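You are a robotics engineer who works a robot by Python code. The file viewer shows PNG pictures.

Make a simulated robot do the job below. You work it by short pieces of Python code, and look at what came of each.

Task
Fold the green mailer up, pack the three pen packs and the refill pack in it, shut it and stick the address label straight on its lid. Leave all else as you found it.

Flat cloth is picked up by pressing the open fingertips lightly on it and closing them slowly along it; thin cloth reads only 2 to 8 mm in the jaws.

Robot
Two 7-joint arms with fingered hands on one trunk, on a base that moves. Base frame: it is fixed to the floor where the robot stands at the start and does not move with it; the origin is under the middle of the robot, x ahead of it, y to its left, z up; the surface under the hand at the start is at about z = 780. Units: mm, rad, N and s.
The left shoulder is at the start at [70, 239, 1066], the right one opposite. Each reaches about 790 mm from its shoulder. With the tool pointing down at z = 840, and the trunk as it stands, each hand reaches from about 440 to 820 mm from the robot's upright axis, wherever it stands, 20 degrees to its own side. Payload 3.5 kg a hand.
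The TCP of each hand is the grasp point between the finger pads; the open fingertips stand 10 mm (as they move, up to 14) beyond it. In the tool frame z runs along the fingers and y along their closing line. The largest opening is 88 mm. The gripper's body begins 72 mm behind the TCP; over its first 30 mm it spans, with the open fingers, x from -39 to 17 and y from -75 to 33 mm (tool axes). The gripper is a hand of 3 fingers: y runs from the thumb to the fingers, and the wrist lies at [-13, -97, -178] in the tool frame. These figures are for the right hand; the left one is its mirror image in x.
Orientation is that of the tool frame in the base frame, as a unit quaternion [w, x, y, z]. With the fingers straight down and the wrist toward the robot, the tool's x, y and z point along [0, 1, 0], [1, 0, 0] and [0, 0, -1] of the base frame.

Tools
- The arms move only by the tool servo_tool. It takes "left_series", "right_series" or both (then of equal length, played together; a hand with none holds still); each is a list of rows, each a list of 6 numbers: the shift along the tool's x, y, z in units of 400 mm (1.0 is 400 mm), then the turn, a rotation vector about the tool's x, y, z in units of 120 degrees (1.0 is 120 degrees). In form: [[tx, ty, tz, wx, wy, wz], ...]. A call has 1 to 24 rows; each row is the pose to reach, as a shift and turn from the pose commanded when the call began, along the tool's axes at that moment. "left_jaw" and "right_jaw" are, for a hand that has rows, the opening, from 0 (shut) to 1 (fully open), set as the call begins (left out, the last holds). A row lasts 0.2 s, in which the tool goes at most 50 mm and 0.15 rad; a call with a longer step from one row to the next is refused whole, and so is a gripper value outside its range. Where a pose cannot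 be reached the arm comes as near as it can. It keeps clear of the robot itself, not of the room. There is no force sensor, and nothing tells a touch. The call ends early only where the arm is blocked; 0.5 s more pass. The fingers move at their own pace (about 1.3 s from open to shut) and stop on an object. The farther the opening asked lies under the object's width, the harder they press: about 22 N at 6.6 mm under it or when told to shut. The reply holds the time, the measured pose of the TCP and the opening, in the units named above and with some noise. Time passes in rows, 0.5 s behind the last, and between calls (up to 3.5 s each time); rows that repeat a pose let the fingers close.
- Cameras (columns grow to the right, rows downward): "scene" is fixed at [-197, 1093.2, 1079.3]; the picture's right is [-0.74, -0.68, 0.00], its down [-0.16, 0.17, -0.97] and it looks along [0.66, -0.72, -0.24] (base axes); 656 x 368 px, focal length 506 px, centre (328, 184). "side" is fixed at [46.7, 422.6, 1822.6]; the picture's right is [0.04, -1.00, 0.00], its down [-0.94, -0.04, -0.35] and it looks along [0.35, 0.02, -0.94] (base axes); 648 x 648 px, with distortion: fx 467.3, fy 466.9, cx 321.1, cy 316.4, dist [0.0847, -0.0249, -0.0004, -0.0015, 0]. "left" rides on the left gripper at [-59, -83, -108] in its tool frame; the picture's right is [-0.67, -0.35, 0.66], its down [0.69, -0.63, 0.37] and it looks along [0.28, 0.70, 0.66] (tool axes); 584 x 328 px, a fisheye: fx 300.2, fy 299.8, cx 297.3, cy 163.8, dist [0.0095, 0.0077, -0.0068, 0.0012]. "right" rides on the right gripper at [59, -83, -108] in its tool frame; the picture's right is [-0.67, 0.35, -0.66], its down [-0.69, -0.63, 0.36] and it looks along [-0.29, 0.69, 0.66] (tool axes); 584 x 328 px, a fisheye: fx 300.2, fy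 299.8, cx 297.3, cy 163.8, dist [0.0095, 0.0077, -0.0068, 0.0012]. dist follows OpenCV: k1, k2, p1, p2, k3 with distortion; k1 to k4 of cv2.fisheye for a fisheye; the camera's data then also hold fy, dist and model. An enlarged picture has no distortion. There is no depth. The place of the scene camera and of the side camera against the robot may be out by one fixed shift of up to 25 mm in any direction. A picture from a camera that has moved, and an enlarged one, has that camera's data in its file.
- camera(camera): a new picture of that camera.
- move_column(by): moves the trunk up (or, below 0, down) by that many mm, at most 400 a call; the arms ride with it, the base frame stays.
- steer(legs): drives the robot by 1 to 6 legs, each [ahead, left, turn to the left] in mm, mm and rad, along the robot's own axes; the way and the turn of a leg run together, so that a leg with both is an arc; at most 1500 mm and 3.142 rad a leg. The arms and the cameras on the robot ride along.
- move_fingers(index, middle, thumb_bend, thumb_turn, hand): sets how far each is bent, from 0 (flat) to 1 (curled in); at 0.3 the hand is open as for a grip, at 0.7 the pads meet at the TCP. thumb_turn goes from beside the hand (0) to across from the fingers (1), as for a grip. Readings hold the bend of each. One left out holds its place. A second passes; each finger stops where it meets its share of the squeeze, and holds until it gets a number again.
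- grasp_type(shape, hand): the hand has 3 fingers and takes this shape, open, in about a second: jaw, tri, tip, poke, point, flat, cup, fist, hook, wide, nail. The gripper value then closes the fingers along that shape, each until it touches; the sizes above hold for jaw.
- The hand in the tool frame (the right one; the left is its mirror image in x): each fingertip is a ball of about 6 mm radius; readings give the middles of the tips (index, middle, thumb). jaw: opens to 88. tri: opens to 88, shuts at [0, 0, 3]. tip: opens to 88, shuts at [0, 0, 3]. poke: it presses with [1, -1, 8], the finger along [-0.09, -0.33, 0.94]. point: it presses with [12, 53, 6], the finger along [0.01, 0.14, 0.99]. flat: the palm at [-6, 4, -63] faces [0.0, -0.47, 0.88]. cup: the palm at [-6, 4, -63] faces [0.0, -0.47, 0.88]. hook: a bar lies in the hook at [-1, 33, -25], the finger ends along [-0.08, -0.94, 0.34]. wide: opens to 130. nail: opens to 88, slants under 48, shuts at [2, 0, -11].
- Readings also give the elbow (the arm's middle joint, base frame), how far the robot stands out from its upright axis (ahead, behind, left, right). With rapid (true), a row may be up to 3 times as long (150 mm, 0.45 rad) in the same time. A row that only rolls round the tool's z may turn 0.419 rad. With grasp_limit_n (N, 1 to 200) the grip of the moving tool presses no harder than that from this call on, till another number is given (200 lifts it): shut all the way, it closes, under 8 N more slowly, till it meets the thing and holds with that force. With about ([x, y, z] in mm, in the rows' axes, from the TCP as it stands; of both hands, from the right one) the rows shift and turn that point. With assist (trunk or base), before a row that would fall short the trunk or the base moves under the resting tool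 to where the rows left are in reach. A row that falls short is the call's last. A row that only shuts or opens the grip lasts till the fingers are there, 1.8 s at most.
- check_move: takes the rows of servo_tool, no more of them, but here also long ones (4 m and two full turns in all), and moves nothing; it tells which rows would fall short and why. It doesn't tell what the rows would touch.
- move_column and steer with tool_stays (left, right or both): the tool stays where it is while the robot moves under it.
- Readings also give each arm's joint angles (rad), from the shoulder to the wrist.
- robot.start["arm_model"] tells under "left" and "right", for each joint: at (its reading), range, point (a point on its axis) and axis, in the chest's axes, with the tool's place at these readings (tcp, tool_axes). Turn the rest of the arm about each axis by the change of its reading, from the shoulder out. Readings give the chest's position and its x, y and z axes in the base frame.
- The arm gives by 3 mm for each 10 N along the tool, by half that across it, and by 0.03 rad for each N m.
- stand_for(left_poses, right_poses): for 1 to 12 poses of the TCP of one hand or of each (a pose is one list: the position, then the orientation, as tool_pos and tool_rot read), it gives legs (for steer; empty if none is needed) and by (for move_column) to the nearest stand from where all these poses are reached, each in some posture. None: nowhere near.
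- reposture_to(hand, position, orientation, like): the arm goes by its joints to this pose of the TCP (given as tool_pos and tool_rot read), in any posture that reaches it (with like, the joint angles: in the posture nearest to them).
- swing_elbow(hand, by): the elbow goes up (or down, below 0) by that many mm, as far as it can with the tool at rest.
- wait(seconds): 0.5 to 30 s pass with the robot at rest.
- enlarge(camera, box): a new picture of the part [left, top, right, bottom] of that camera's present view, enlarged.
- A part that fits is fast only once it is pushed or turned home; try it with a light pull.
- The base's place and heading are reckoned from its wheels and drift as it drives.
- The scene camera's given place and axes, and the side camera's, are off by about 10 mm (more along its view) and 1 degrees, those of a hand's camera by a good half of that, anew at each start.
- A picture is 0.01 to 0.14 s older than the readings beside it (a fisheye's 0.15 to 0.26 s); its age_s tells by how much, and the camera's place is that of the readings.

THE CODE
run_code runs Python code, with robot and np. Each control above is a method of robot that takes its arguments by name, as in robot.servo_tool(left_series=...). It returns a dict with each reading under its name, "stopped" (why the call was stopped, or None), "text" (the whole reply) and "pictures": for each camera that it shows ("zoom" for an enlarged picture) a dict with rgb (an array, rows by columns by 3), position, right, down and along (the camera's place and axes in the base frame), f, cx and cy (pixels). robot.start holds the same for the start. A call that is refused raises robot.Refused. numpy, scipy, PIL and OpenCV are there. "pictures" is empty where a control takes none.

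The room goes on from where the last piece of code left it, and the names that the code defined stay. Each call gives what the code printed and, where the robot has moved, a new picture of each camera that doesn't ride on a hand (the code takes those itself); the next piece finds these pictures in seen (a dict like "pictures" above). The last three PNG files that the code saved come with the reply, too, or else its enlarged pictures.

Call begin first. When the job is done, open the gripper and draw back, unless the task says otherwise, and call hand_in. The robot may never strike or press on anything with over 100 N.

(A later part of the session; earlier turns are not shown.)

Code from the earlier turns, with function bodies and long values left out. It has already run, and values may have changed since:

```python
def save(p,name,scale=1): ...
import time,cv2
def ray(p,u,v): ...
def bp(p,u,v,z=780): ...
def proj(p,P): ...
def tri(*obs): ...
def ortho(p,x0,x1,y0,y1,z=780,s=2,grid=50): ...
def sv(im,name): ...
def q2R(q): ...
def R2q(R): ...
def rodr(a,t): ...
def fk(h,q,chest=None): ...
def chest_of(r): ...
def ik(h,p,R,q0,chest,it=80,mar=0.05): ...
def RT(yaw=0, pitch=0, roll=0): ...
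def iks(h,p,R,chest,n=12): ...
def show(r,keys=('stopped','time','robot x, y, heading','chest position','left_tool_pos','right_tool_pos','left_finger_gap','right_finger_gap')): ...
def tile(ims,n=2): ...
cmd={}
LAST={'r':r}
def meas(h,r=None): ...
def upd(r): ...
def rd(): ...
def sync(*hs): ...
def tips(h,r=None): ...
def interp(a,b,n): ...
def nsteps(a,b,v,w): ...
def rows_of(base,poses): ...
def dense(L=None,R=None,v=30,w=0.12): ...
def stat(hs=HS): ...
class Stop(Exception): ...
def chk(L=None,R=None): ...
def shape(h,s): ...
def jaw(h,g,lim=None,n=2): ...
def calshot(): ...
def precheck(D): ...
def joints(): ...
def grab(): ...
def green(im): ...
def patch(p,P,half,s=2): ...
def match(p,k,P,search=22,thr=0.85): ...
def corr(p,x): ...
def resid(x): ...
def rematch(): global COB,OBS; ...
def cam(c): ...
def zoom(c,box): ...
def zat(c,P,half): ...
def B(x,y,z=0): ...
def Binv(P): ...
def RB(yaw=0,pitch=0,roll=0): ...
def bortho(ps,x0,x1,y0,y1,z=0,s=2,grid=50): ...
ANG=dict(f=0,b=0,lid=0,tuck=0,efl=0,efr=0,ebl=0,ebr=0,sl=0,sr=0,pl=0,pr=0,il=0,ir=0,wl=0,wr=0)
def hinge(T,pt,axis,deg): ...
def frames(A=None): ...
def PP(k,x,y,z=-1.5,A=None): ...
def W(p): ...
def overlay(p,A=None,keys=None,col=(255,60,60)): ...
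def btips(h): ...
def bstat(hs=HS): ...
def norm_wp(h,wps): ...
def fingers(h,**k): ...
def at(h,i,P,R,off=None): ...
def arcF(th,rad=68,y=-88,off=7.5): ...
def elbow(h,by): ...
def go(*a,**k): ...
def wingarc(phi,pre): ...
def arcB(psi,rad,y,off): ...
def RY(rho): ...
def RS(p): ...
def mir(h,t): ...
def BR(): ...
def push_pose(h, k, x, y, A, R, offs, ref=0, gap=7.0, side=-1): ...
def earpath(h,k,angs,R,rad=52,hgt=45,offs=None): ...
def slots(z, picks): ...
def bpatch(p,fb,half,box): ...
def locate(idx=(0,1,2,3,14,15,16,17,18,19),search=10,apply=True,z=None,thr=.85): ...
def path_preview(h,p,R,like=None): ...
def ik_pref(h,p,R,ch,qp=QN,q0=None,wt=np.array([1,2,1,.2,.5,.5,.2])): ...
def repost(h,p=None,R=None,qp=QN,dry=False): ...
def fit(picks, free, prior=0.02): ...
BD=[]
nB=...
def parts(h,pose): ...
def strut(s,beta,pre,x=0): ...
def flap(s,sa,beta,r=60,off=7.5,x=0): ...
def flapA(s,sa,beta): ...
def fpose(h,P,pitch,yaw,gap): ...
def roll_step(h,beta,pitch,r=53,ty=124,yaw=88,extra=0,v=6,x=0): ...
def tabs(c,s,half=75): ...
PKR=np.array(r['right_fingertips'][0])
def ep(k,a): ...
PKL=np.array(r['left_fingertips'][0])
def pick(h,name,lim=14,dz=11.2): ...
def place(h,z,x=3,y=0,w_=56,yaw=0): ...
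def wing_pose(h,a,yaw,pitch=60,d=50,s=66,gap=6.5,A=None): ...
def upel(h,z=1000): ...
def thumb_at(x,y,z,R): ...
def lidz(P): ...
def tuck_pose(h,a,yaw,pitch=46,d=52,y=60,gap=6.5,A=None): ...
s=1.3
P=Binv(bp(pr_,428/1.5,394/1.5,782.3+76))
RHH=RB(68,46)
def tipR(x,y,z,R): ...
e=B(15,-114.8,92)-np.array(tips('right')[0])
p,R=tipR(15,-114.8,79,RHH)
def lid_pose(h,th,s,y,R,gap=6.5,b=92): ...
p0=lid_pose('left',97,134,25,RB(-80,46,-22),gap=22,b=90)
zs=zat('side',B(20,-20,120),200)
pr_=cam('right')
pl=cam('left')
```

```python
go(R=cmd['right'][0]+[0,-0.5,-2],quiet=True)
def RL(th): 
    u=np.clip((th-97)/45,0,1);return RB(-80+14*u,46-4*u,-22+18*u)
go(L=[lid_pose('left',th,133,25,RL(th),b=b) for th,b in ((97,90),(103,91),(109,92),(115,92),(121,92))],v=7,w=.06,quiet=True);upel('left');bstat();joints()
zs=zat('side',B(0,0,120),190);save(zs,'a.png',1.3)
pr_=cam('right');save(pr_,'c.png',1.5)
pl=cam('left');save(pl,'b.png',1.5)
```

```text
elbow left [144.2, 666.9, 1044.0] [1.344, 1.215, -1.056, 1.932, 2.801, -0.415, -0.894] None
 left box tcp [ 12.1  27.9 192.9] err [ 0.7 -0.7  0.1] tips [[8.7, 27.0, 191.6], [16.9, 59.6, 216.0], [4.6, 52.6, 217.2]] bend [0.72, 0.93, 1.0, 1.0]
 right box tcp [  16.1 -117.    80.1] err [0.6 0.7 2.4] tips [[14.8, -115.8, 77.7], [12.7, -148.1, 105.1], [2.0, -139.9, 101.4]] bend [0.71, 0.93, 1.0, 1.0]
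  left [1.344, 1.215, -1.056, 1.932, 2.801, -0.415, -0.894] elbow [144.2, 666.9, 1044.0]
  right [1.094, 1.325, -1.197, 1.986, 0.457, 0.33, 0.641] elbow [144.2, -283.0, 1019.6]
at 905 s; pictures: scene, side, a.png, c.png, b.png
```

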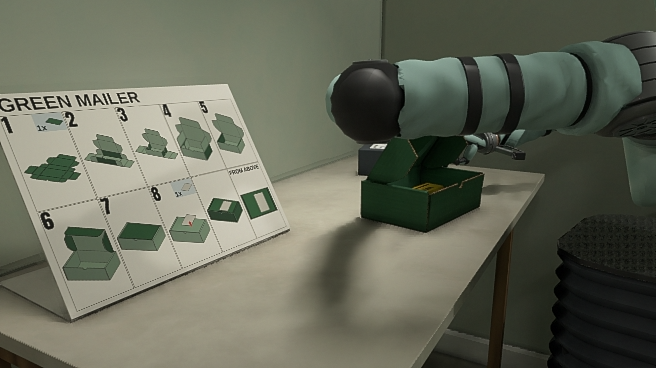

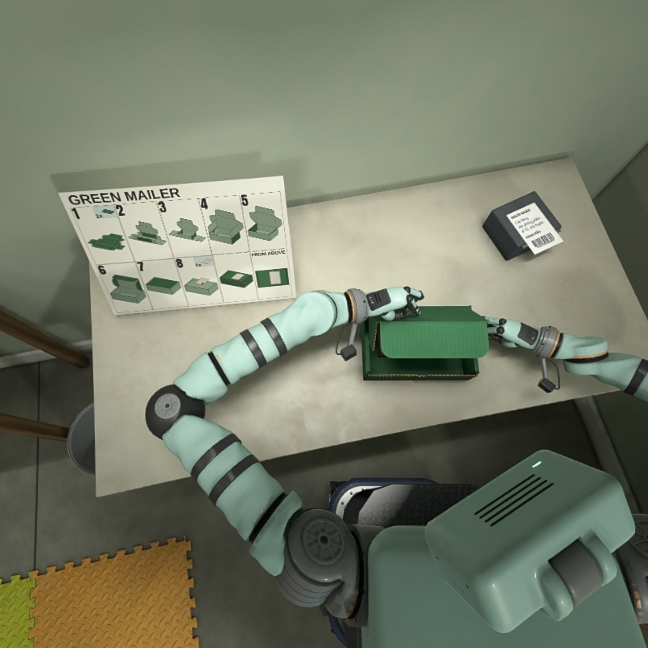

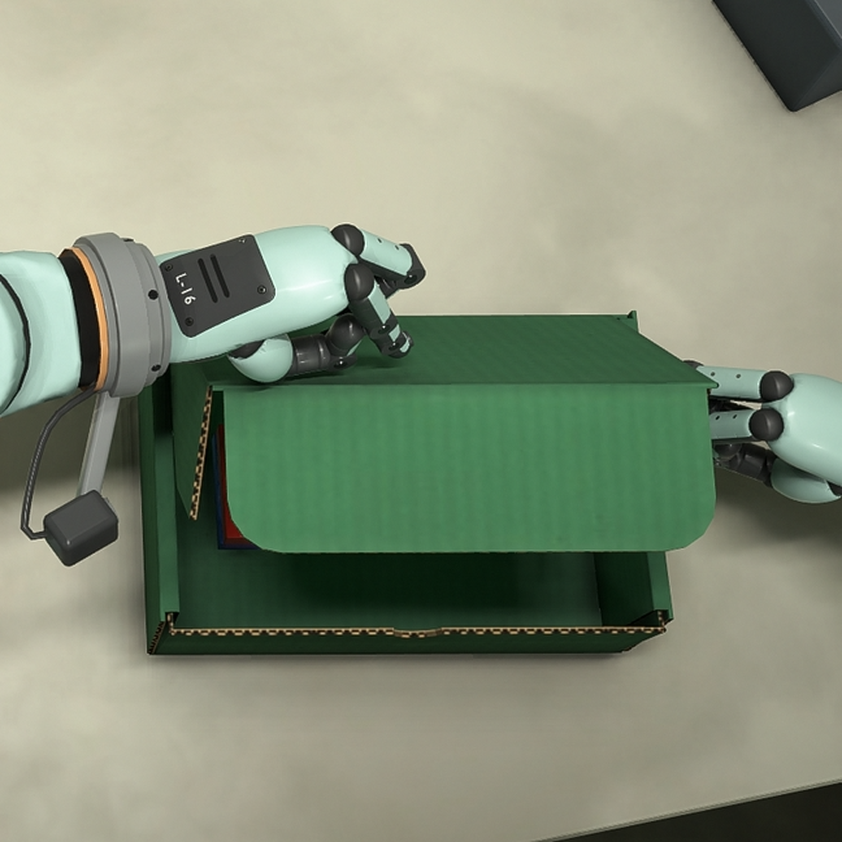

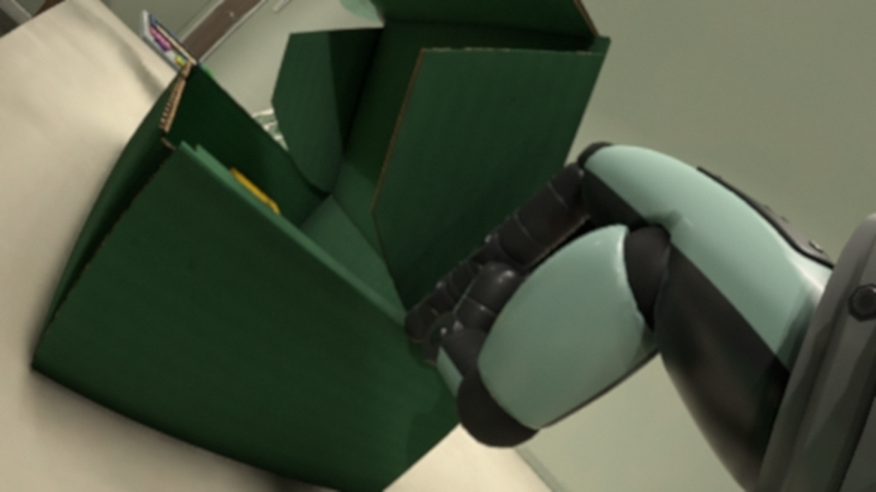

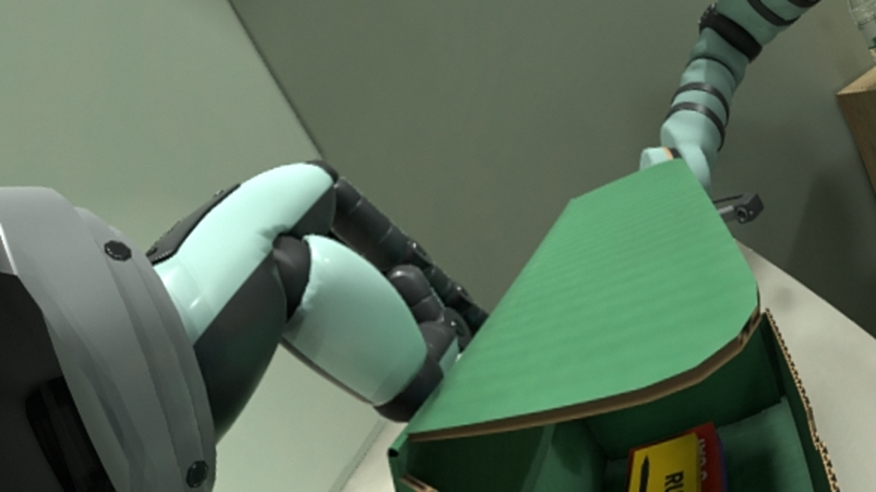

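```python
ANG.update(b=92,lid=28)
fit([(zs,'f',-149.3,112.7,170/s,632/s),(zs,'f',-149.3,-112.7,665/s,629/s),(zs,'floor',-74.3,117.5,149/s,653/s),(zs,'floor',-74.3,-117.5,626/s,651/s),
 (zs,'lid',293.8,105,209/s,386/s),(zs,'lid',293.8,-105,718/s,387/s),(zs,'wl',263.5,170,194/s,519/s),(zs,'b',149.3,-112.7,636/s,312/s),
 (zs,'tuck',362.3,75,280/s,552/s),(zs,'tuck',362.3,-75,665/s,551/s),(pr_,'wr',263.5,-170,421/1.5,49/1.5),(pr_,'wr',212.5,-170,373/1.5,211/1.5),(pr_,'wl',263.5,170,291/1.5,33/1.5),(pr_,'floor',-74.3,-117,33/1.5,367/1.5)],['X','Y','A','lid','b','wl','wr','f','tuck'])
print(lidz(np.array(tips('left')[0])))
b=ANG['b']
go(L=[lid_pose('left',th,130,25,RL(th),b=b) for th in (125,131,137,142)],v=7,w=.06,quiet=True);upel('left');bstat();joints()
zs=zat('side',B(0,0,120),190);save(zs,'a.png',1.3)
pr_=cam('right');save(pr_,'c.png',1.5)
zc=zat('scene',B(-10,40,100),170);save(zc,'b.png',1.3)
```

```text
{'X': np.float64(353.2), 'Y': np.float64(228.7), 'A': np.float64(2.8), 'lid': np.float64(29.9), 'b': np.float64(91.9), 'wl': np.float64(87.7), 'wr': np.float64(94.8), 'f': np.float64(85.7), 'tuck': np.float64(63.5)} res [ 0.9 -0.5  0.   0.4 -0.7 -0.1  0.2  0.4  1.   0.5 -0.1 -0.5  0.1 -0.8 -3.3  3.7  4.3 -0.6 -2.5 -0.6  0.   1.3 -1.   0.6 -0.5  1.3 -0.1  0.4]
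[279.6  26.8 -15.5]
 left box tcp [-24.9  26.3 163.4] err [-0.  -2.3  2. ] tips [[-28.4, 25.9, 160.9], [-26.6, 56.0, 189.4], [-37.8, 48.9, 187.9]] bend [0.72, 0.93, 1.0, 1.0]
 right box tcp [  15.5 -119.5   78.7] err [-0.6 -1.4  1. ] tips [[14.1, -117.4, 77.7], [10.7, -150.5, 103.7], [0.3, -141.8, 100.0]] bend [0.71, 0.93, 1.0, 1.0]
  left [1.515, 1.351, -1.405, 2.248, 2.372, 0.112, -0.848] elbow [129.1, 681.6, 1090.4]
  right [1.091, 1.318, -1.201, 1.977, 0.454, 0.333, 0.637] elbow [143.2, -286.7, 1019.8]
at 908 s; pictures: scene, side, a.png, c.png, b.png
```

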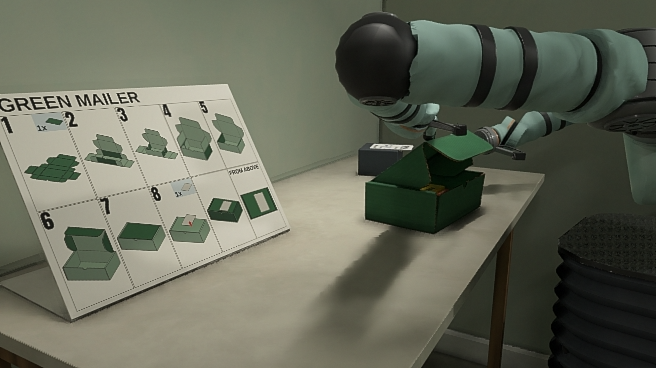

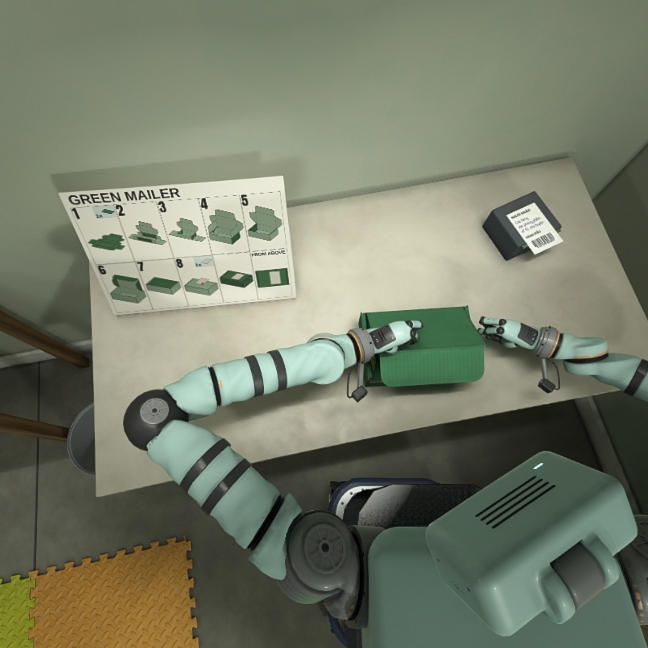

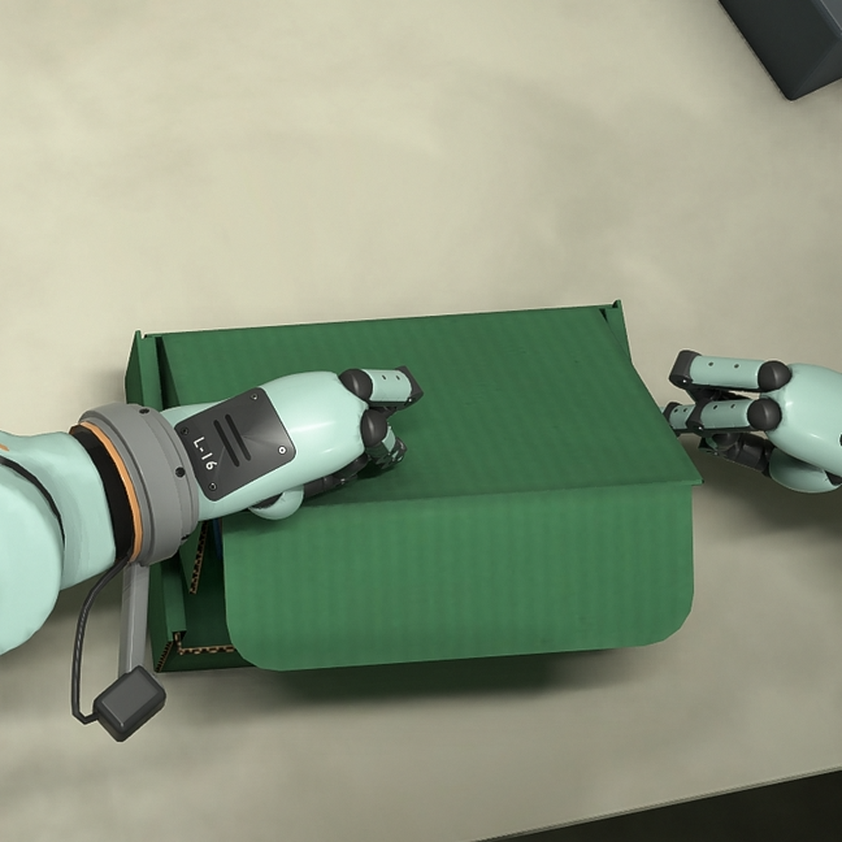

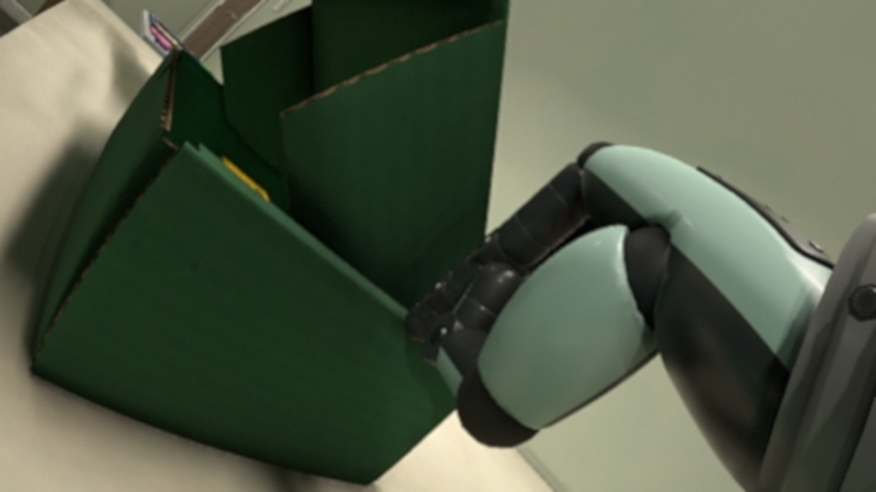

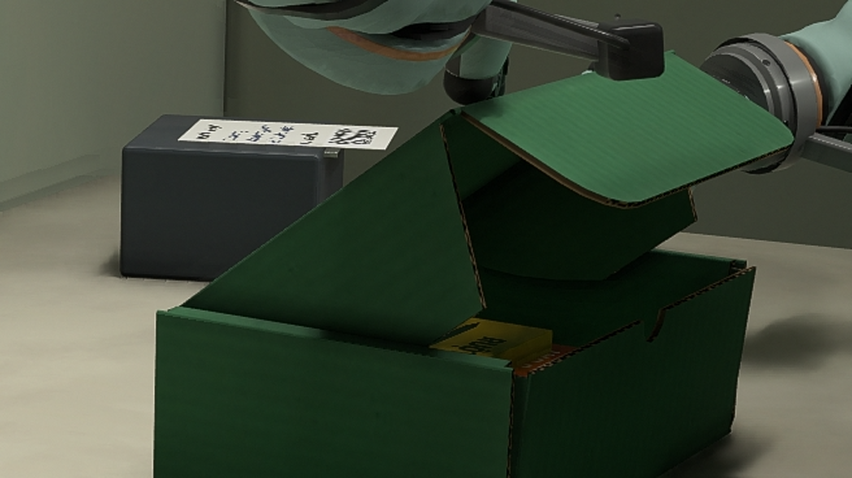

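```python
ANG.update(b=92,lid=50);t=1.3
fit([(zs,'f',-149.3,112.7,177/s,652/s),(zs,'floor',-74.3,117.5,156/s,670/s),(zs,'lid',293.8,-105,702/s,484/s),(zs,'wl',263.5,170,193/s,592/s),(zs,'b',149.3,-112.7,619/s,302/s),(zs,'b',149.3,112.7,138/s,333/s),
 (zs,'tuck',362.3,75,282/s,670/s),(zs,'tuck',362.3,-75,643/s,646/s),(pr_,'wr',263.5,-170,282/1.5,113/1.5),(pr_,'floor',-74.3,-117,33/1.5,370/1.5),(pr_,'floor',74.3,-117,370/1.5,483/1.5),
 (zc,'lid',293.8,105,450/t,112/t),(zc,'wl',263.5,170,485/t,309/t),(zc,'f',-149.3,112.7,519/t,372/t),(zc,'f',-149.3,-112.7,754/t,268/t),(zc,'tuck',362.3,75,630/t,205/t)],['X','Y','A','lid','b','wl','wr','f','tuck'])
print(lidz(np.array(tips('left')[0])),lidz(np.array(tips('left')[2])))
```

```text
{'X': np.float64(346.1), 'Y': np.float64(230.6), 'A': np.float64(6.4), 'lid': np.float64(51.0), 'b': np.float64(91.0), 'wl': np.float64(89.8), 'wr': np.float64(106.1), 'f': np.float64(85.9), 'tuck': np.float64(64.4)} res [ 0.8 -1.5 -1.4 -0.1 -0.8 -0.7  0.6 -1.2 -3.2  1.8  4.2  0.9  1.4 -1.2 -4.2 -0.8 -1.1 -0.3  0.   1.7 -1.9  1.7 -0.1  0.7 -1.7 -0.5  2.7  0.2 -1.  -0.5  3.
 -0.4]
[276.3  24.9 -13.2] [299.1  48.4 -29.6]
at 908 s; pictures: none, as the robot has not moved
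```

```python
b=91
RLL=RB(-80,44,-26)
go(L=[lid_pose('left',142,s_,15,RLL if s_<125 else RB(-73,43,-15),gap=9,b=b) for s_ in (126,110,95,80)],v=7,w=.05,quiet=True);upel('left')
go(R=[cmd['right'][0]+BR()@np.array([0,-14,14])],v=8,quiet=True)
bstat();joints()
ch=chest_of(LAST['r']);q0=np.array(LAST['r']['right_joint angles'])
def tk(h,th,a,R,d=48,y=-40,gap=7,b=91):
    return push_pose(h,'tuck',293.8+d,y,{'b':b,'lid':th-b,'tuck':a},R,[PKL if h=='left' else PKR],gap=gap)
for yw,pt in ((45,50),(55,55),(60,60),(45,60)):
  for th,a in ((144,64),(146,105),(158,105)):
    p,R=tk('right',th,a,RB(yw,pt));q,e=ik_pref('right',p,R,ch,q0,q0=q0)
    print(yw,pt,th,a,Binv(p),np.round(q,2).tolist(),round(e,4),fk('right',q,ch)[2][3],{k:Binv(v).round().tolist() for k,v in parts('right',(p,R)).items()})
zc=zat('scene',B(-10,40,100),170);save(zc,'b.png',1.3)
zs=zat('side',B(0,0,120),190);save(zs,'a.png',1.3)
```

```text
elbow left [145.5, 654.3, 988.2] [1.162, 1.091, -0.995, 1.841, 2.808, -0.51, -0.808] None
 left box tcp [ 18.5  17.1 132.6] err [ 0.1 -1.3  1. ] tips [[13.9, 16.8, 130.7], [31.9, 48.9, 151.9], [19.3, 44.0, 154.8]] bend [0.72, 0.93, 1.0, 1.0]
 right box tcp [  15.6 -136.1   90.9] err [ 0.3 -0.5 -0.8] tips [[15.1, -133.7, 89.8], [8.9, -166.6, 116.0], [0.1, -155.9, 112.1]] bend [0.71, 0.93, 1.0, 1.0]
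  left [1.161, 1.091, -0.993, 1.841, 2.806, -0.51, -0.808] elbow [145.5, 654.3, 988.2]
  right [1.131, 1.379, -1.222, 1.993, 0.438, 0.37, 0.674] elbow [138.7, -293.1, 1033.5]
45 50 144 64 [-91.1 -43.6 143.9] [0.19, -0.35, -0.02, 2.46, 1.25, -1.58, -0.3] 0.1098 [-43.6  62.7 768.5] {'wrist': [-222.0, -193.0, 184.0], 'flange': [-184.0, -154.0, 181.0], 'cam': [-229.0, -98.0, 150.0]}
45 50 146 105 [-71.2 -43.6 112.2] [0.12, -0.35, -0.05, 2.46, 1.21, -1.53, -0.37] 0.0091 [-63.   60.9 768.8] {'wrist': [-203.0, -193.0, 152.0], 'flange': [-164.0, -154.0, 149.0], 'cam': [-209.0, -98.0, 118.0]}
45 50 158 105 [-76.  -43.6  81.5] [0.71, 1.06, -1.01, 2.46, -0.35, -0.68, 1.59] 0.0007 [ 112.5 -267.5  909.6] {'wrist': [-207.0, -193.0, 122.0], 'flange': [-169.0, -154.0, 119.0], 'cam': [-214.0, -98.0, 87.0]}
55 55 144 64 [-90.4 -43.7 143.6] [0.22, -0.13, -0.0, 2.46, 1.48, -1.48, -0.26] 0.0209 [-30.9  -0.7 752.1] {'wrist': [-195.0, -216.0, 166.0], 'flange': [-164.0, -171.0, 168.0], 'cam': [-217.0, -121.0, 138.0]}
55 55 146 105 [-70.6 -43.7 111.9] [0.58, 1.02, -0.73, 2.39, -0.05, -0.26, 1.1] 0.0003 [  88.7 -269.   891.3] {'wrist': [-176.0, -216.0, 135.0], 'flange': [-144.0, -171.0, 136.0], 'cam': [-197.0, -121.0, 106.0]}
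55 55 158 105 [-75.4 -43.7  81.3] [0.47, 0.94, -0.71, 2.34, 0.03, -0.18, 0.87] 0.0004 [  64.3 -261.2  866. ] {'wrist': [-180.0, -216.0, 104.0], 'flange': [-149.0, -171.0, 106.0], 'cam': [-202.0, -121.0, 75.0]}
60 60 144 64 [-90.1 -43.7 143.4] [0.52, 1.02, -0.63, 2.43, 0.18, -0.13, 0.85] 0.0001 [  77.7 -274.   890.6] {'wrist': [-180.0, -226.0, 148.0], 'flange': [-153.0, -178.0, 155.0], 'cam': [-209.0, -131.0, 125.0]}
60 60 146 105 [-70.3 -43.7 111.6] [0.53, 0.98, -0.68, 2.3, 0.37, -0.01, 0.54] 0.0002 [  78.4 -265.   878.8] {'wrist': [-160.0, -226.0, 117.0], 'flange': [-133.0, -178.0, 123.0], 'cam': [-189.0, -131.0, 94.0]}
60 60 158 105 [-75.1 -43.7  81. ] [0.49, 0.96, -0.74, 2.25, 0.55, 0.08, 0.24] 0.0001 [  68.5 -263.6  871.1] {'wrist': [-165.0, -226.0, 86.0], 'flange': [-138.0, -178.0, 93.0], 'cam': [-194.0, -131.0, 63.0]}
45 60 144 64 [-91.1 -43.6 143.4] [0.03, -0.35, -0.06, 2.46, 1.37, -1.36, -0.56] 0.0576 [-84.3  59.1 770.6] {'wrist': [-225.0, -196.0, 148.0], 'flange': [-187.0, -158.0, 155.0], 'cam': [-228.0, -97.0, 125.0]}
45 60 146 105 [-71.3 -43.6 111.6] [0.59, 1.0, -0.89, 2.44, -0.63, -0.56, 1.71] 0.0009 [  89.9 -264.4  885.9] {'wrist': [-205.0, -196.0, 117.0], 'flange': [-167.0, -158.0, 123.0], 'cam': [-208.0, -97.0, 94.0]}
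45 60 158 105 [-76.1 -43.6  81. ] [0.31, 0.78, -0.66, 2.37, -0.39, -0.28, 1.12] 0.0004 [  19.3 -234.3  822.7] {'wrist': [-210.0, -196.0, 86.0], 'flange': [-172.0, -158.0, 93.0], 'cam': [-213.0, -97.0, 63.0]}
at 913 s; pictures: scene, side, b.png, a.png
```

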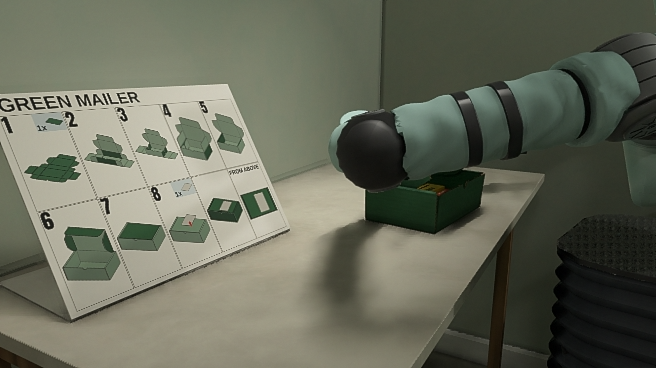

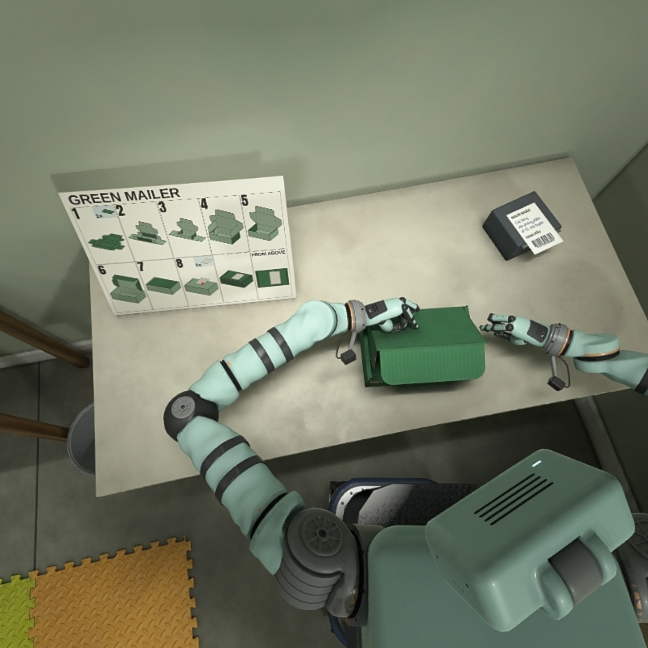

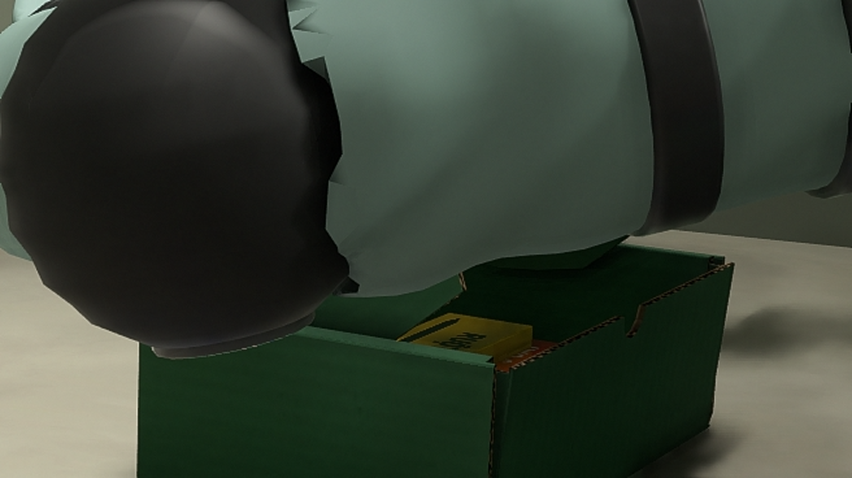

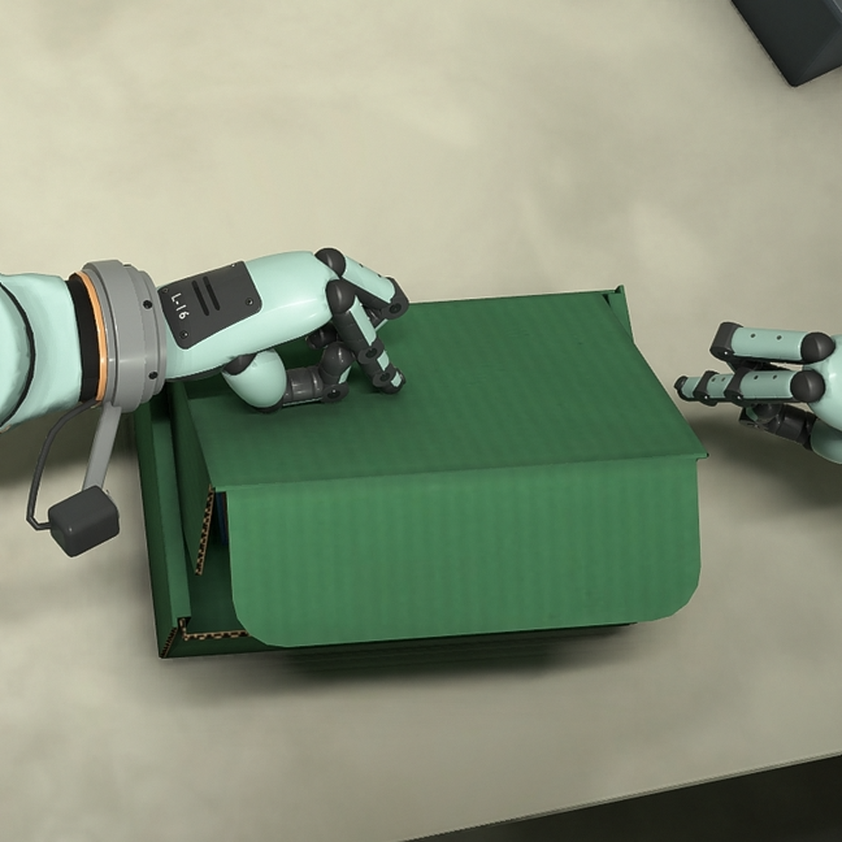

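```python
fit([(zs,'f',-149.3,112.7,183/s,637/s),(zs,'floor',-74.3,117.5,161/s,657/s),(zs,'lid',293.8,-105,708/s,457/s),(zs,'lid',293.8,105,213/s,488/s),(zs,'wl',263.5,170,199/s,575/s),(zs,'b',149.3,-112.7,621/s,288/s),
 (zs,'tuck',362.3,75,288/s,647/s),(zs,'tuck',362.3,-75,650/s,621/s),(zs,'floor',-74.3,-117.5,637/s,623/s),
 (zc,'wl',263.5,170,466/t,284/t),(zc,'f',-149.3,112.7,502/t,371/t),(zc,'f',-149.3,-112.7,734/t,264/t),(zc,'floor',-74.3,-114,709/t,427/t)],['X','Y','A','lid','b','wl','f','tuck'])
print(lidz(np.array(tips('left')[0])),LAST['r']['right_fingertips'])
SPH=[([3,20,-30],9),([-14,30,-42],10),([-10,5,-42],8),([0,15,-72],14),([-15,15,-72],12)]
def clr(pose,k,A):
    Rk,t_=frames(A)[k];p,R=pose
    return [round(float(-(Rk.T@(Binv(p+R@np.array(c))-t_))[2]-3-r)) for c,r in SPH]
for yw,pt,ro in ((70,45,-20),(70,40,-30),(75,45,-30),(65,40,-25)):
  for th,a in ((144,64),(146,105),(158,105)):
    P=tk('right',th,a,RB(yw,pt,ro),y=-25);q,e=ik_pref('right',*P,ch,q0,q0=q0)
    print(yw,pt,ro,th,a,np.round(q,2).tolist(),round(e,4),fk('right',q,ch)[2][3],clr(P,'tuck',{'b':91,'lid':th-91,'tuck':a}),Binv(parts('right',P)['cam']).round())
```

```text
{'X': np.float64(345.5), 'Y': np.float64(230.0), 'A': np.float64(6.5), 'lid': np.float64(47.7), 'b': np.float64(91.4), 'wl': np.float64(89.2), 'f': np.float64(86.1), 'tuck': np.float64(61.4)} res [ 0.9 -1.1 -0.8 -0.4 -0.1 -0.3  0.6  0.2  0.6 -1.4 -1.7  2.8  3.1 -0.7 -1.4  0.4 -1.5  0.8 -1.1  1.   2.6 -1.2 -1.  -0.6 -0.1 -0.2]
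[230.4  17.4  -7. ] [[1.6, 0.5, 2.1], [-8.3, -2.9, -39.1], [4.5, -2.0, -32.5]]
70 45 -20 144 64 [0.91, 1.17, -0.84, 2.46, 0.73, -0.32, 0.32] 0.0029 [ 143.8 -275.   966.4] [35, 48, 36, 61, 61] [-194. -134.  141.]
70 45 -20 146 105 [1.0, 1.18, -1.04, 2.36, 0.25, -0.17, 0.68] 0.0009 [ 155.2 -270.6  978. ] [24, 21, 21, 44, 35] [-174. -134.  110.]
70 45 -20 158 105 [0.9, 1.14, -1.03, 2.32, 0.22, -0.14, 0.59] 0.0008 [ 143.9 -269.   952.1] [18, 10, 14, 33, 23] [-179. -134.   79.]
70 40 -30 144 64 [0.44, -0.18, 0.0, 2.46, 1.57, -1.99, -0.4] 0.0306 [ 29.1  25.1 764.4] [35, 51, 40, 64, 67] [-197. -131.  141.]
70 40 -30 146 105 [1.09, 1.19, -1.12, 2.43, 0.2, -0.37, 0.71] 0.0005 [ 166.4 -266.2  992.9] [28, 28, 27, 52, 45] [-178. -131.  110.]
70 40 -30 158 105 [0.98, 1.15, -1.11, 2.4, 0.11, -0.35, 0.66] 0.0007 [ 155.7 -265.5  965.4] [22, 17, 20, 42, 33] [-182. -131.   79.]
75 45 -30 144 64 [1.09, 1.26, -1.05, 2.45, 0.28, -0.15, 0.56] 0.0006 [ 155.8 -278.3 1007.5] [35, 50, 37, 60, 63] [-183. -143.  131.]
75 45 -30 146 105 [1.04, 1.2, -1.08, 2.34, 0.29, -0.07, 0.42] 0.0001 [ 158.3 -270.8  986.4] [28, 28, 24, 48, 41] [-163. -143.   99.]
75 45 -30 158 105 [0.95, 1.15, -1.08, 2.3, 0.27, -0.04, 0.32] 0.0002 [ 149.  -269.3  961.7] [23, 18, 17, 39, 29] [-168. -143.   68.]
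65 40 -25 144 64 [0.43, -0.25, 0.0, 2.46, 1.48, -2.01, -0.33] 0.0546 [ 23.1  44.3 768.4] [36, 50, 40, 65, 67] [-206. -121.  147.]
65 40 -25 146 105 [1.09, 1.18, -1.12, 2.46, 0.18, -0.5, 0.89] 0.0004 [ 168.3 -263.5  989.5] [26, 24, 26, 50, 42] [-186. -121.  115.]
65 40 -25 158 105 [0.98, 1.13, -1.12, 2.43, 0.08, -0.47, 0.85] 0.0006 [ 157.  -263.   961.9] [20, 13, 19, 40, 30] [-191. -121.   84.]
at 913 s; pictures: none, as the robot has not moved
```

```python
RTK=RB(78,45,-25)
go(L=[lid_pose('left',145,80,15,RLL,gap=4.5,b=91.4)],v=4,quiet=True)
go(R=[(B(-25,-155,135),RB(74,45,-8)),(B(-75,-130,170),RB(78,45,-20)),(B(-88,-25,166),RTK)],v=20,w=.08,quiet=True);upel('right',970)
go(R=[tk('right',144,a,RTK,y=-25,d=50) for a in (58,66,75,85)],v=6,quiet=True);upel('right',950);bstat();joints()
zs=zat('side',B(0,0,120),190);save(zs,'a.png',1.3)
pr_=cam('right');save(pr_,'c.png',1.5)
pl=cam('left');save(pl,'b.png',1.5)
```

```text
left box tcp [ 13.2  17.4 124.9] err [ 0.8 -1.   0. ] tips [[11.4, 15.2, 125.3], [26.6, 49.3, 144.1], [15.1, 43.9, 148.2]] bend [0.71, 0.93, 1.0, 1.0]
 right box tcp [-82.9 -28.1 129. ] err [-0.5  0.2  1.2] tips [[-83.4, -26.1, 126.6], [-92.2, -56.4, 155.8], [-102.0, -49.2, 147.1]] bend [0.71, 0.93, 1.0, 1.0]
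  left [1.086, 1.058, -0.937, 1.845, 2.712, -0.52, -0.757] elbow [136.9, 650.8, 978.4]
  right [1.138, 1.26, -1.155, 2.351, 0.312, 0.019, 0.497] elbow [159.2, -270.9, 1019.9]
at 920 s; pictures: scene, side, a.png, c.png, b.png
```

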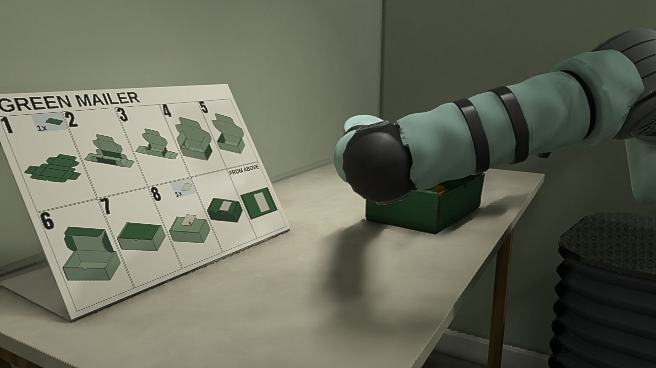

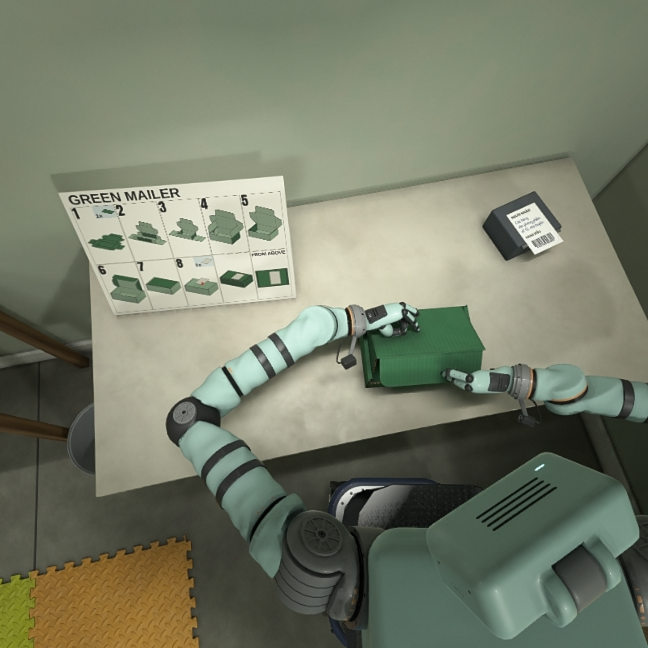

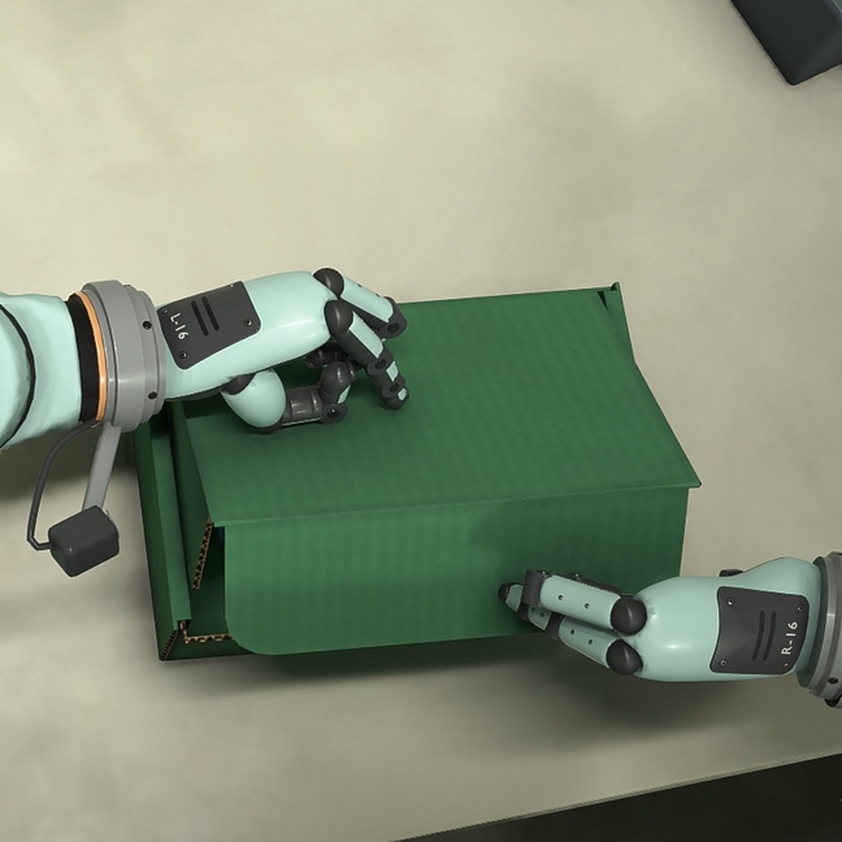

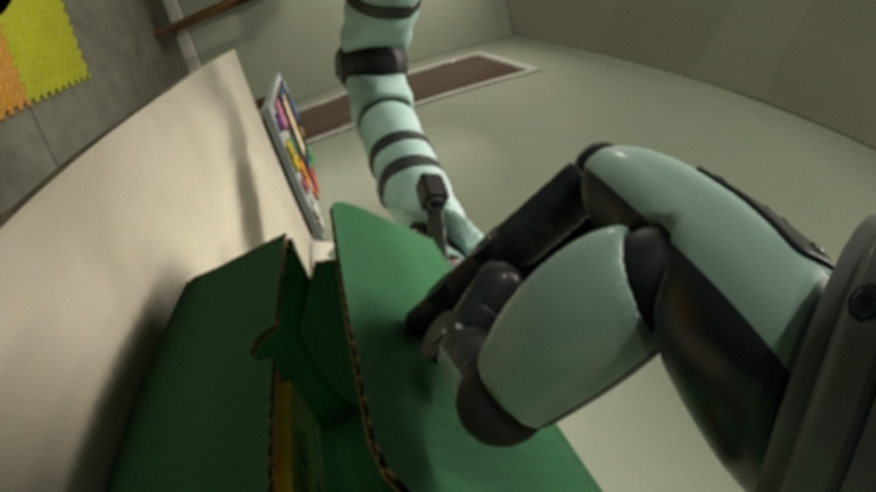

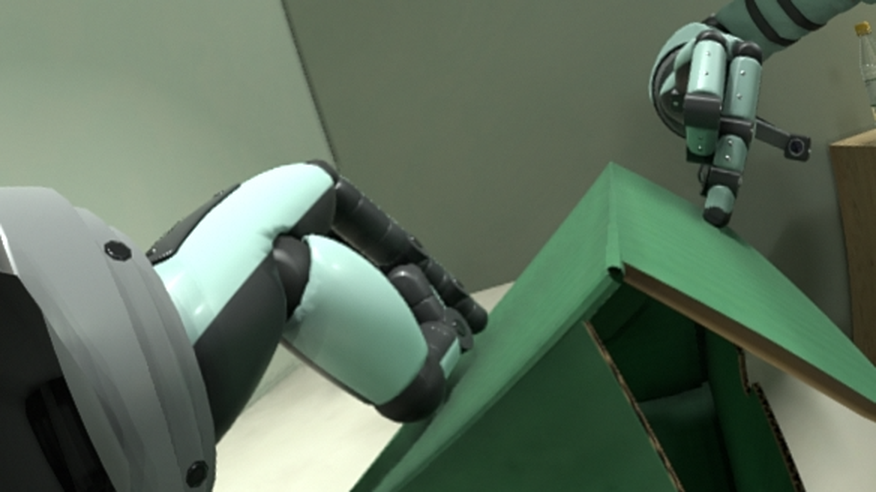

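```python
go(R=[tk('right',145,a,RTK,y=-25,d=49) for a in (92,99,106)],v=5,quiet=True);bstat();joints()
zs=zat('side',B(0,0,120),190);save(zs,'a.png',1.3)
pr_=cam('right');save(pr_,'c.png',1.5)
pl=cam('left');save(pl,'b.png',1.5)
```

```text
left box tcp [ 13.2  17.6 125. ] err [ 0.8 -0.8  0.1] tips [[11.5, 15.4, 125.4], [26.7, 49.5, 144.2], [15.2, 44.1, 148.3]] bend [0.71, 0.93, 1.0, 1.0]
 right box tcp [-69.2 -27.6 113.9] err [-0.7  0.6 -0.5] tips [[-69.9, -24.5, 111.4], [-78.5, -55.9, 140.7], [-88.3, -48.8, 132.1]] bend [0.71, 0.93, 1.0, 1.0]
  left [1.086, 1.058, -0.937, 1.847, 2.712, -0.52, -0.757] elbow [136.9, 650.8, 978.4]
  right [1.143, 1.229, -1.187, 2.281, 0.288, 0.066, 0.473] elbow [162.5, -268.0, 1012.2]
at 922 s; pictures: scene, side, a.png, c.png, b.png
```

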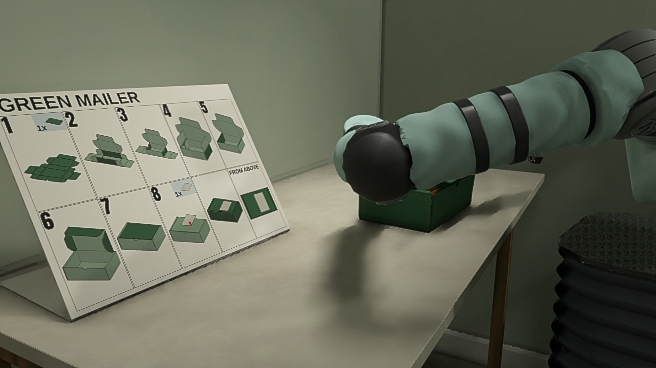

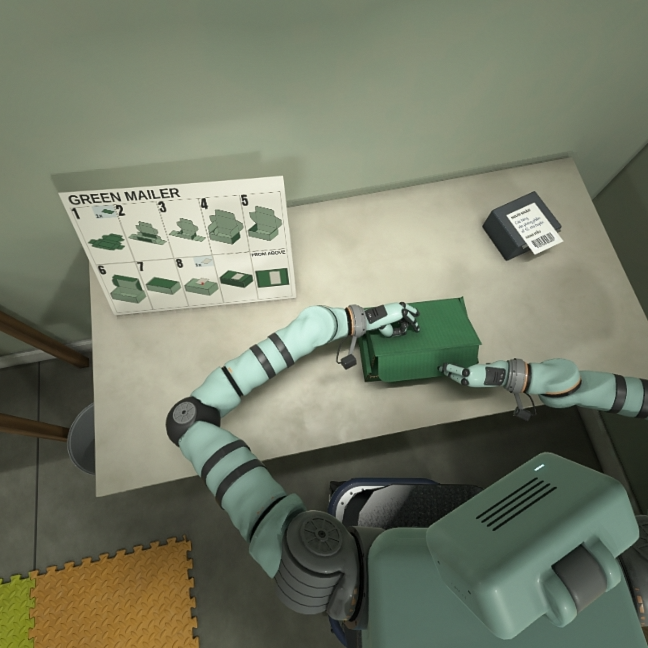

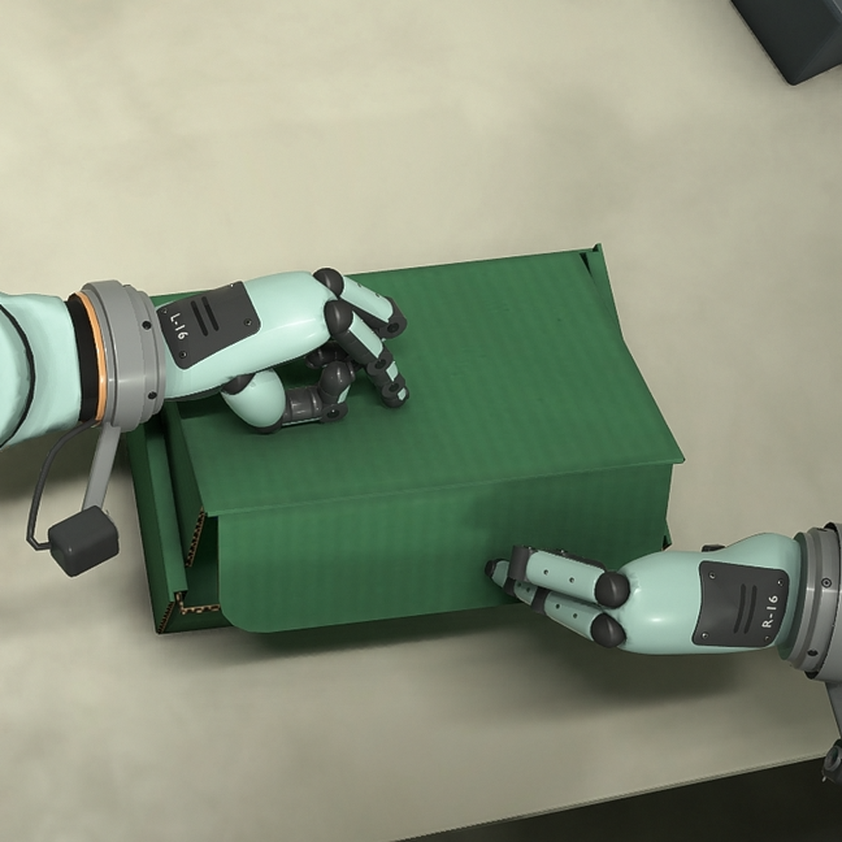

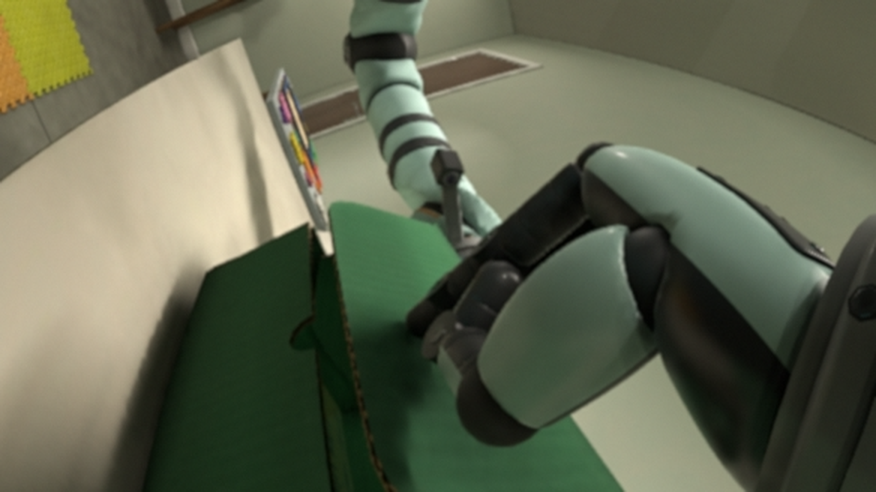

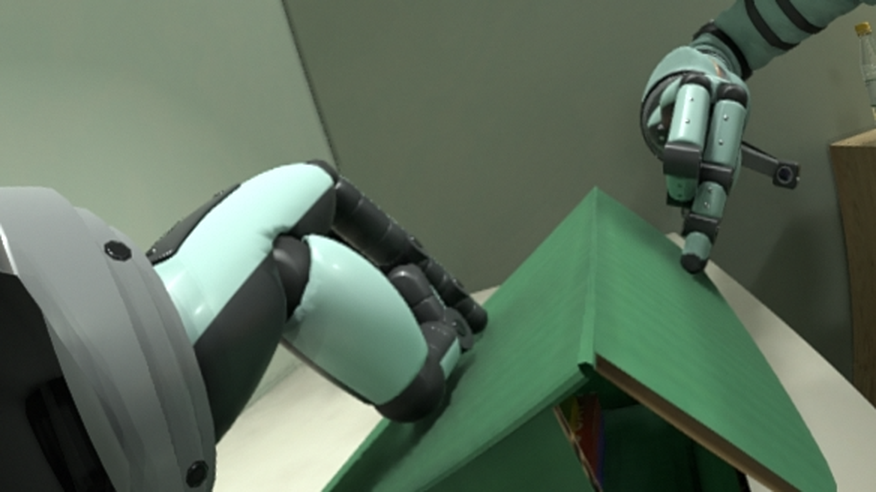

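```python
ANG.update(lid=57,tuck=88)
fit([(zs,'f',-149.3,112.7,179/s,612/s),(zs,'floor',-74.3,117.5,157/s,633/s),(zs,'lid',293.8,-105,684/s,461/s),(zs,'lid',293.8,105,204/s,514/s),(zs,'b',149.3,-112.7,599/s,246/s),
 (zs,'tuck',362.3,75,272/s,632/s),(pr_,'f',-149.3,112.7,309/1.5,224/1.5),(pr_,'floor',-74.3,114,207/1.5,271/1.5),(pl,'lid',293.8,105,586/1.5,368/1.5),(pl,'lid',293.8,-105,596/1.5,188/1.5)],['X','Y','A','lid','tuck'])
def pz(k,P):
    Rk,t_=frames()[k];return (Rk.T@(Binv(P)-t_)).round(1)
print(pz('lid',np.array(tips('left')[0])),pz('tuck',np.array(tips('right')[0])),PP('tuck',362.3,0),PP('f',-149.3,0,0));bstat()
th=ANG['b']+ANG['lid']
RBR=RB(-82,44,-32)
P=(B(84,-5,55)-RBR@PKL,RBR);q,e=ik_pref('left',*P,chest_of(LAST['r']),np.array(LAST['r']['left_joint angles']),q0=np.array(LAST['r']['left_joint angles']));print(np.round(q,2).tolist(),e,fk('left',q,chest_of(LAST['r']))[2][3],{k:(Binv(v).round().tolist(),round(float((v-BD[1])@nB))) for k,v in parts('left',P).items()})
```

```text
{'X': np.float64(360.6), 'Y': np.float64(235.5), 'A': np.float64(9.1), 'lid': np.float64(59.2), 'tuck': np.float64(79.7)} res [ 1.  -0.8 -0.8  0.4 -0.2  0.2  0.7  0.2 -2.4  3.5  1.  -0.3 -1.1  0.7 -1.7  1.9 -0.5  0.8 -0.8  0.7]
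[241.1  11.8  -9.4] [340.5 -24.3  -6. ] [-97.2   0.   91.8] [-77.8   0.   73.4]
 left box tcp [ -1.9  14.  125. ] err [ 0.7 -0.8  0.1] tips [[-3.7, 11.8, 125.4], [13.0, 45.2, 144.2], [1.3, 40.4, 148.3]] bend [0.71, 0.93, 1.0, 1.0]
 right box tcp [-86.3 -27.5 113.9] err [-0.6  0.7 -0.5] tips [[-86.8, -24.3, 111.4], [-96.8, -55.3, 140.7], [-106.3, -47.7, 132.1]] bend [0.71, 0.93, 1.0, 1.0]
[1.1, 0.71, -0.87, 1.22, 2.81, -0.92, -0.77] 4.096736102041117e-06 [177.4 574.9 924.4] {'wrist': ([102.0, 196.0, 100.0], 89), 'flange': ([105.0, 141.0, 92.0], 83), 'cam': ([28.0, 126.0, 104.0], 156)}
at 922 s; pictures: none, as the robot has not moved
```

```python
RBR=RB(-82,34,-32)
b=ANG['b']
go(L=[lid_pose('left',150.6,s_,10,RB(-81,44-10*(90-s_)/70,-28),gap=7.5,b=b) for s_ in (75,50,25)],v=10,w=.06,quiet=True);upel('left',990)
def tipL(x,y,z,R):return (B(x,y,z)-R@PKL,R)
go(L=[tipL(78,8,86,RBR),tipL(88,8,76,RBR),tipL(88,8,65,RBR)],v=8,w=.06,quiet=True);upel('left',990);bstat();joints()
zs=zat('side',B(0,0,120),190);save(zs,'a.png',1.3)
pr_=cam('right');save(pr_,'c.png',1.5)
pl=cam('left');save(pl,'b.png',1.5)
```

```text
elbow left [183.2, 619.8, 999.3] [1.307, 0.965, -1.124, 1.51, 2.841, -0.754, -0.705] None
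 elbow left [201.4, 581.7, 966.8] [1.278, 0.796, -1.035, 1.204, 2.852, -1.007, -0.637] None
 left box tcp [90.7  9.5 65.4] err [ 0.2 -1.6 -0.3] tips [[88.7, 7.4, 65.8], [110.1, 36.7, 86.5], [98.7, 32.0, 91.4]] bend [0.71, 0.93, 1.0, 1.0]
 right box tcp [-85.8 -28.2 113.1] err [-0.1 -0.  -1.3] tips [[-86.4, -27.0, 110.5], [-96.5, -56.1, 139.8], [-105.3, -50.2, 131.4]] bend [0.71, 0.93, 1.0, 1.0]
  left [1.278, 0.796, -1.035, 1.204, 2.852, -1.007, -0.637] elbow [201.4, 581.7, 966.8]
  right [1.143, 1.237, -1.169, 2.297, 0.293, 0.058, 0.478] elbow [163.9, -268.6, 1009.5]
at 927 s; pictures: scene, side, a.png, c.png, b.png
```

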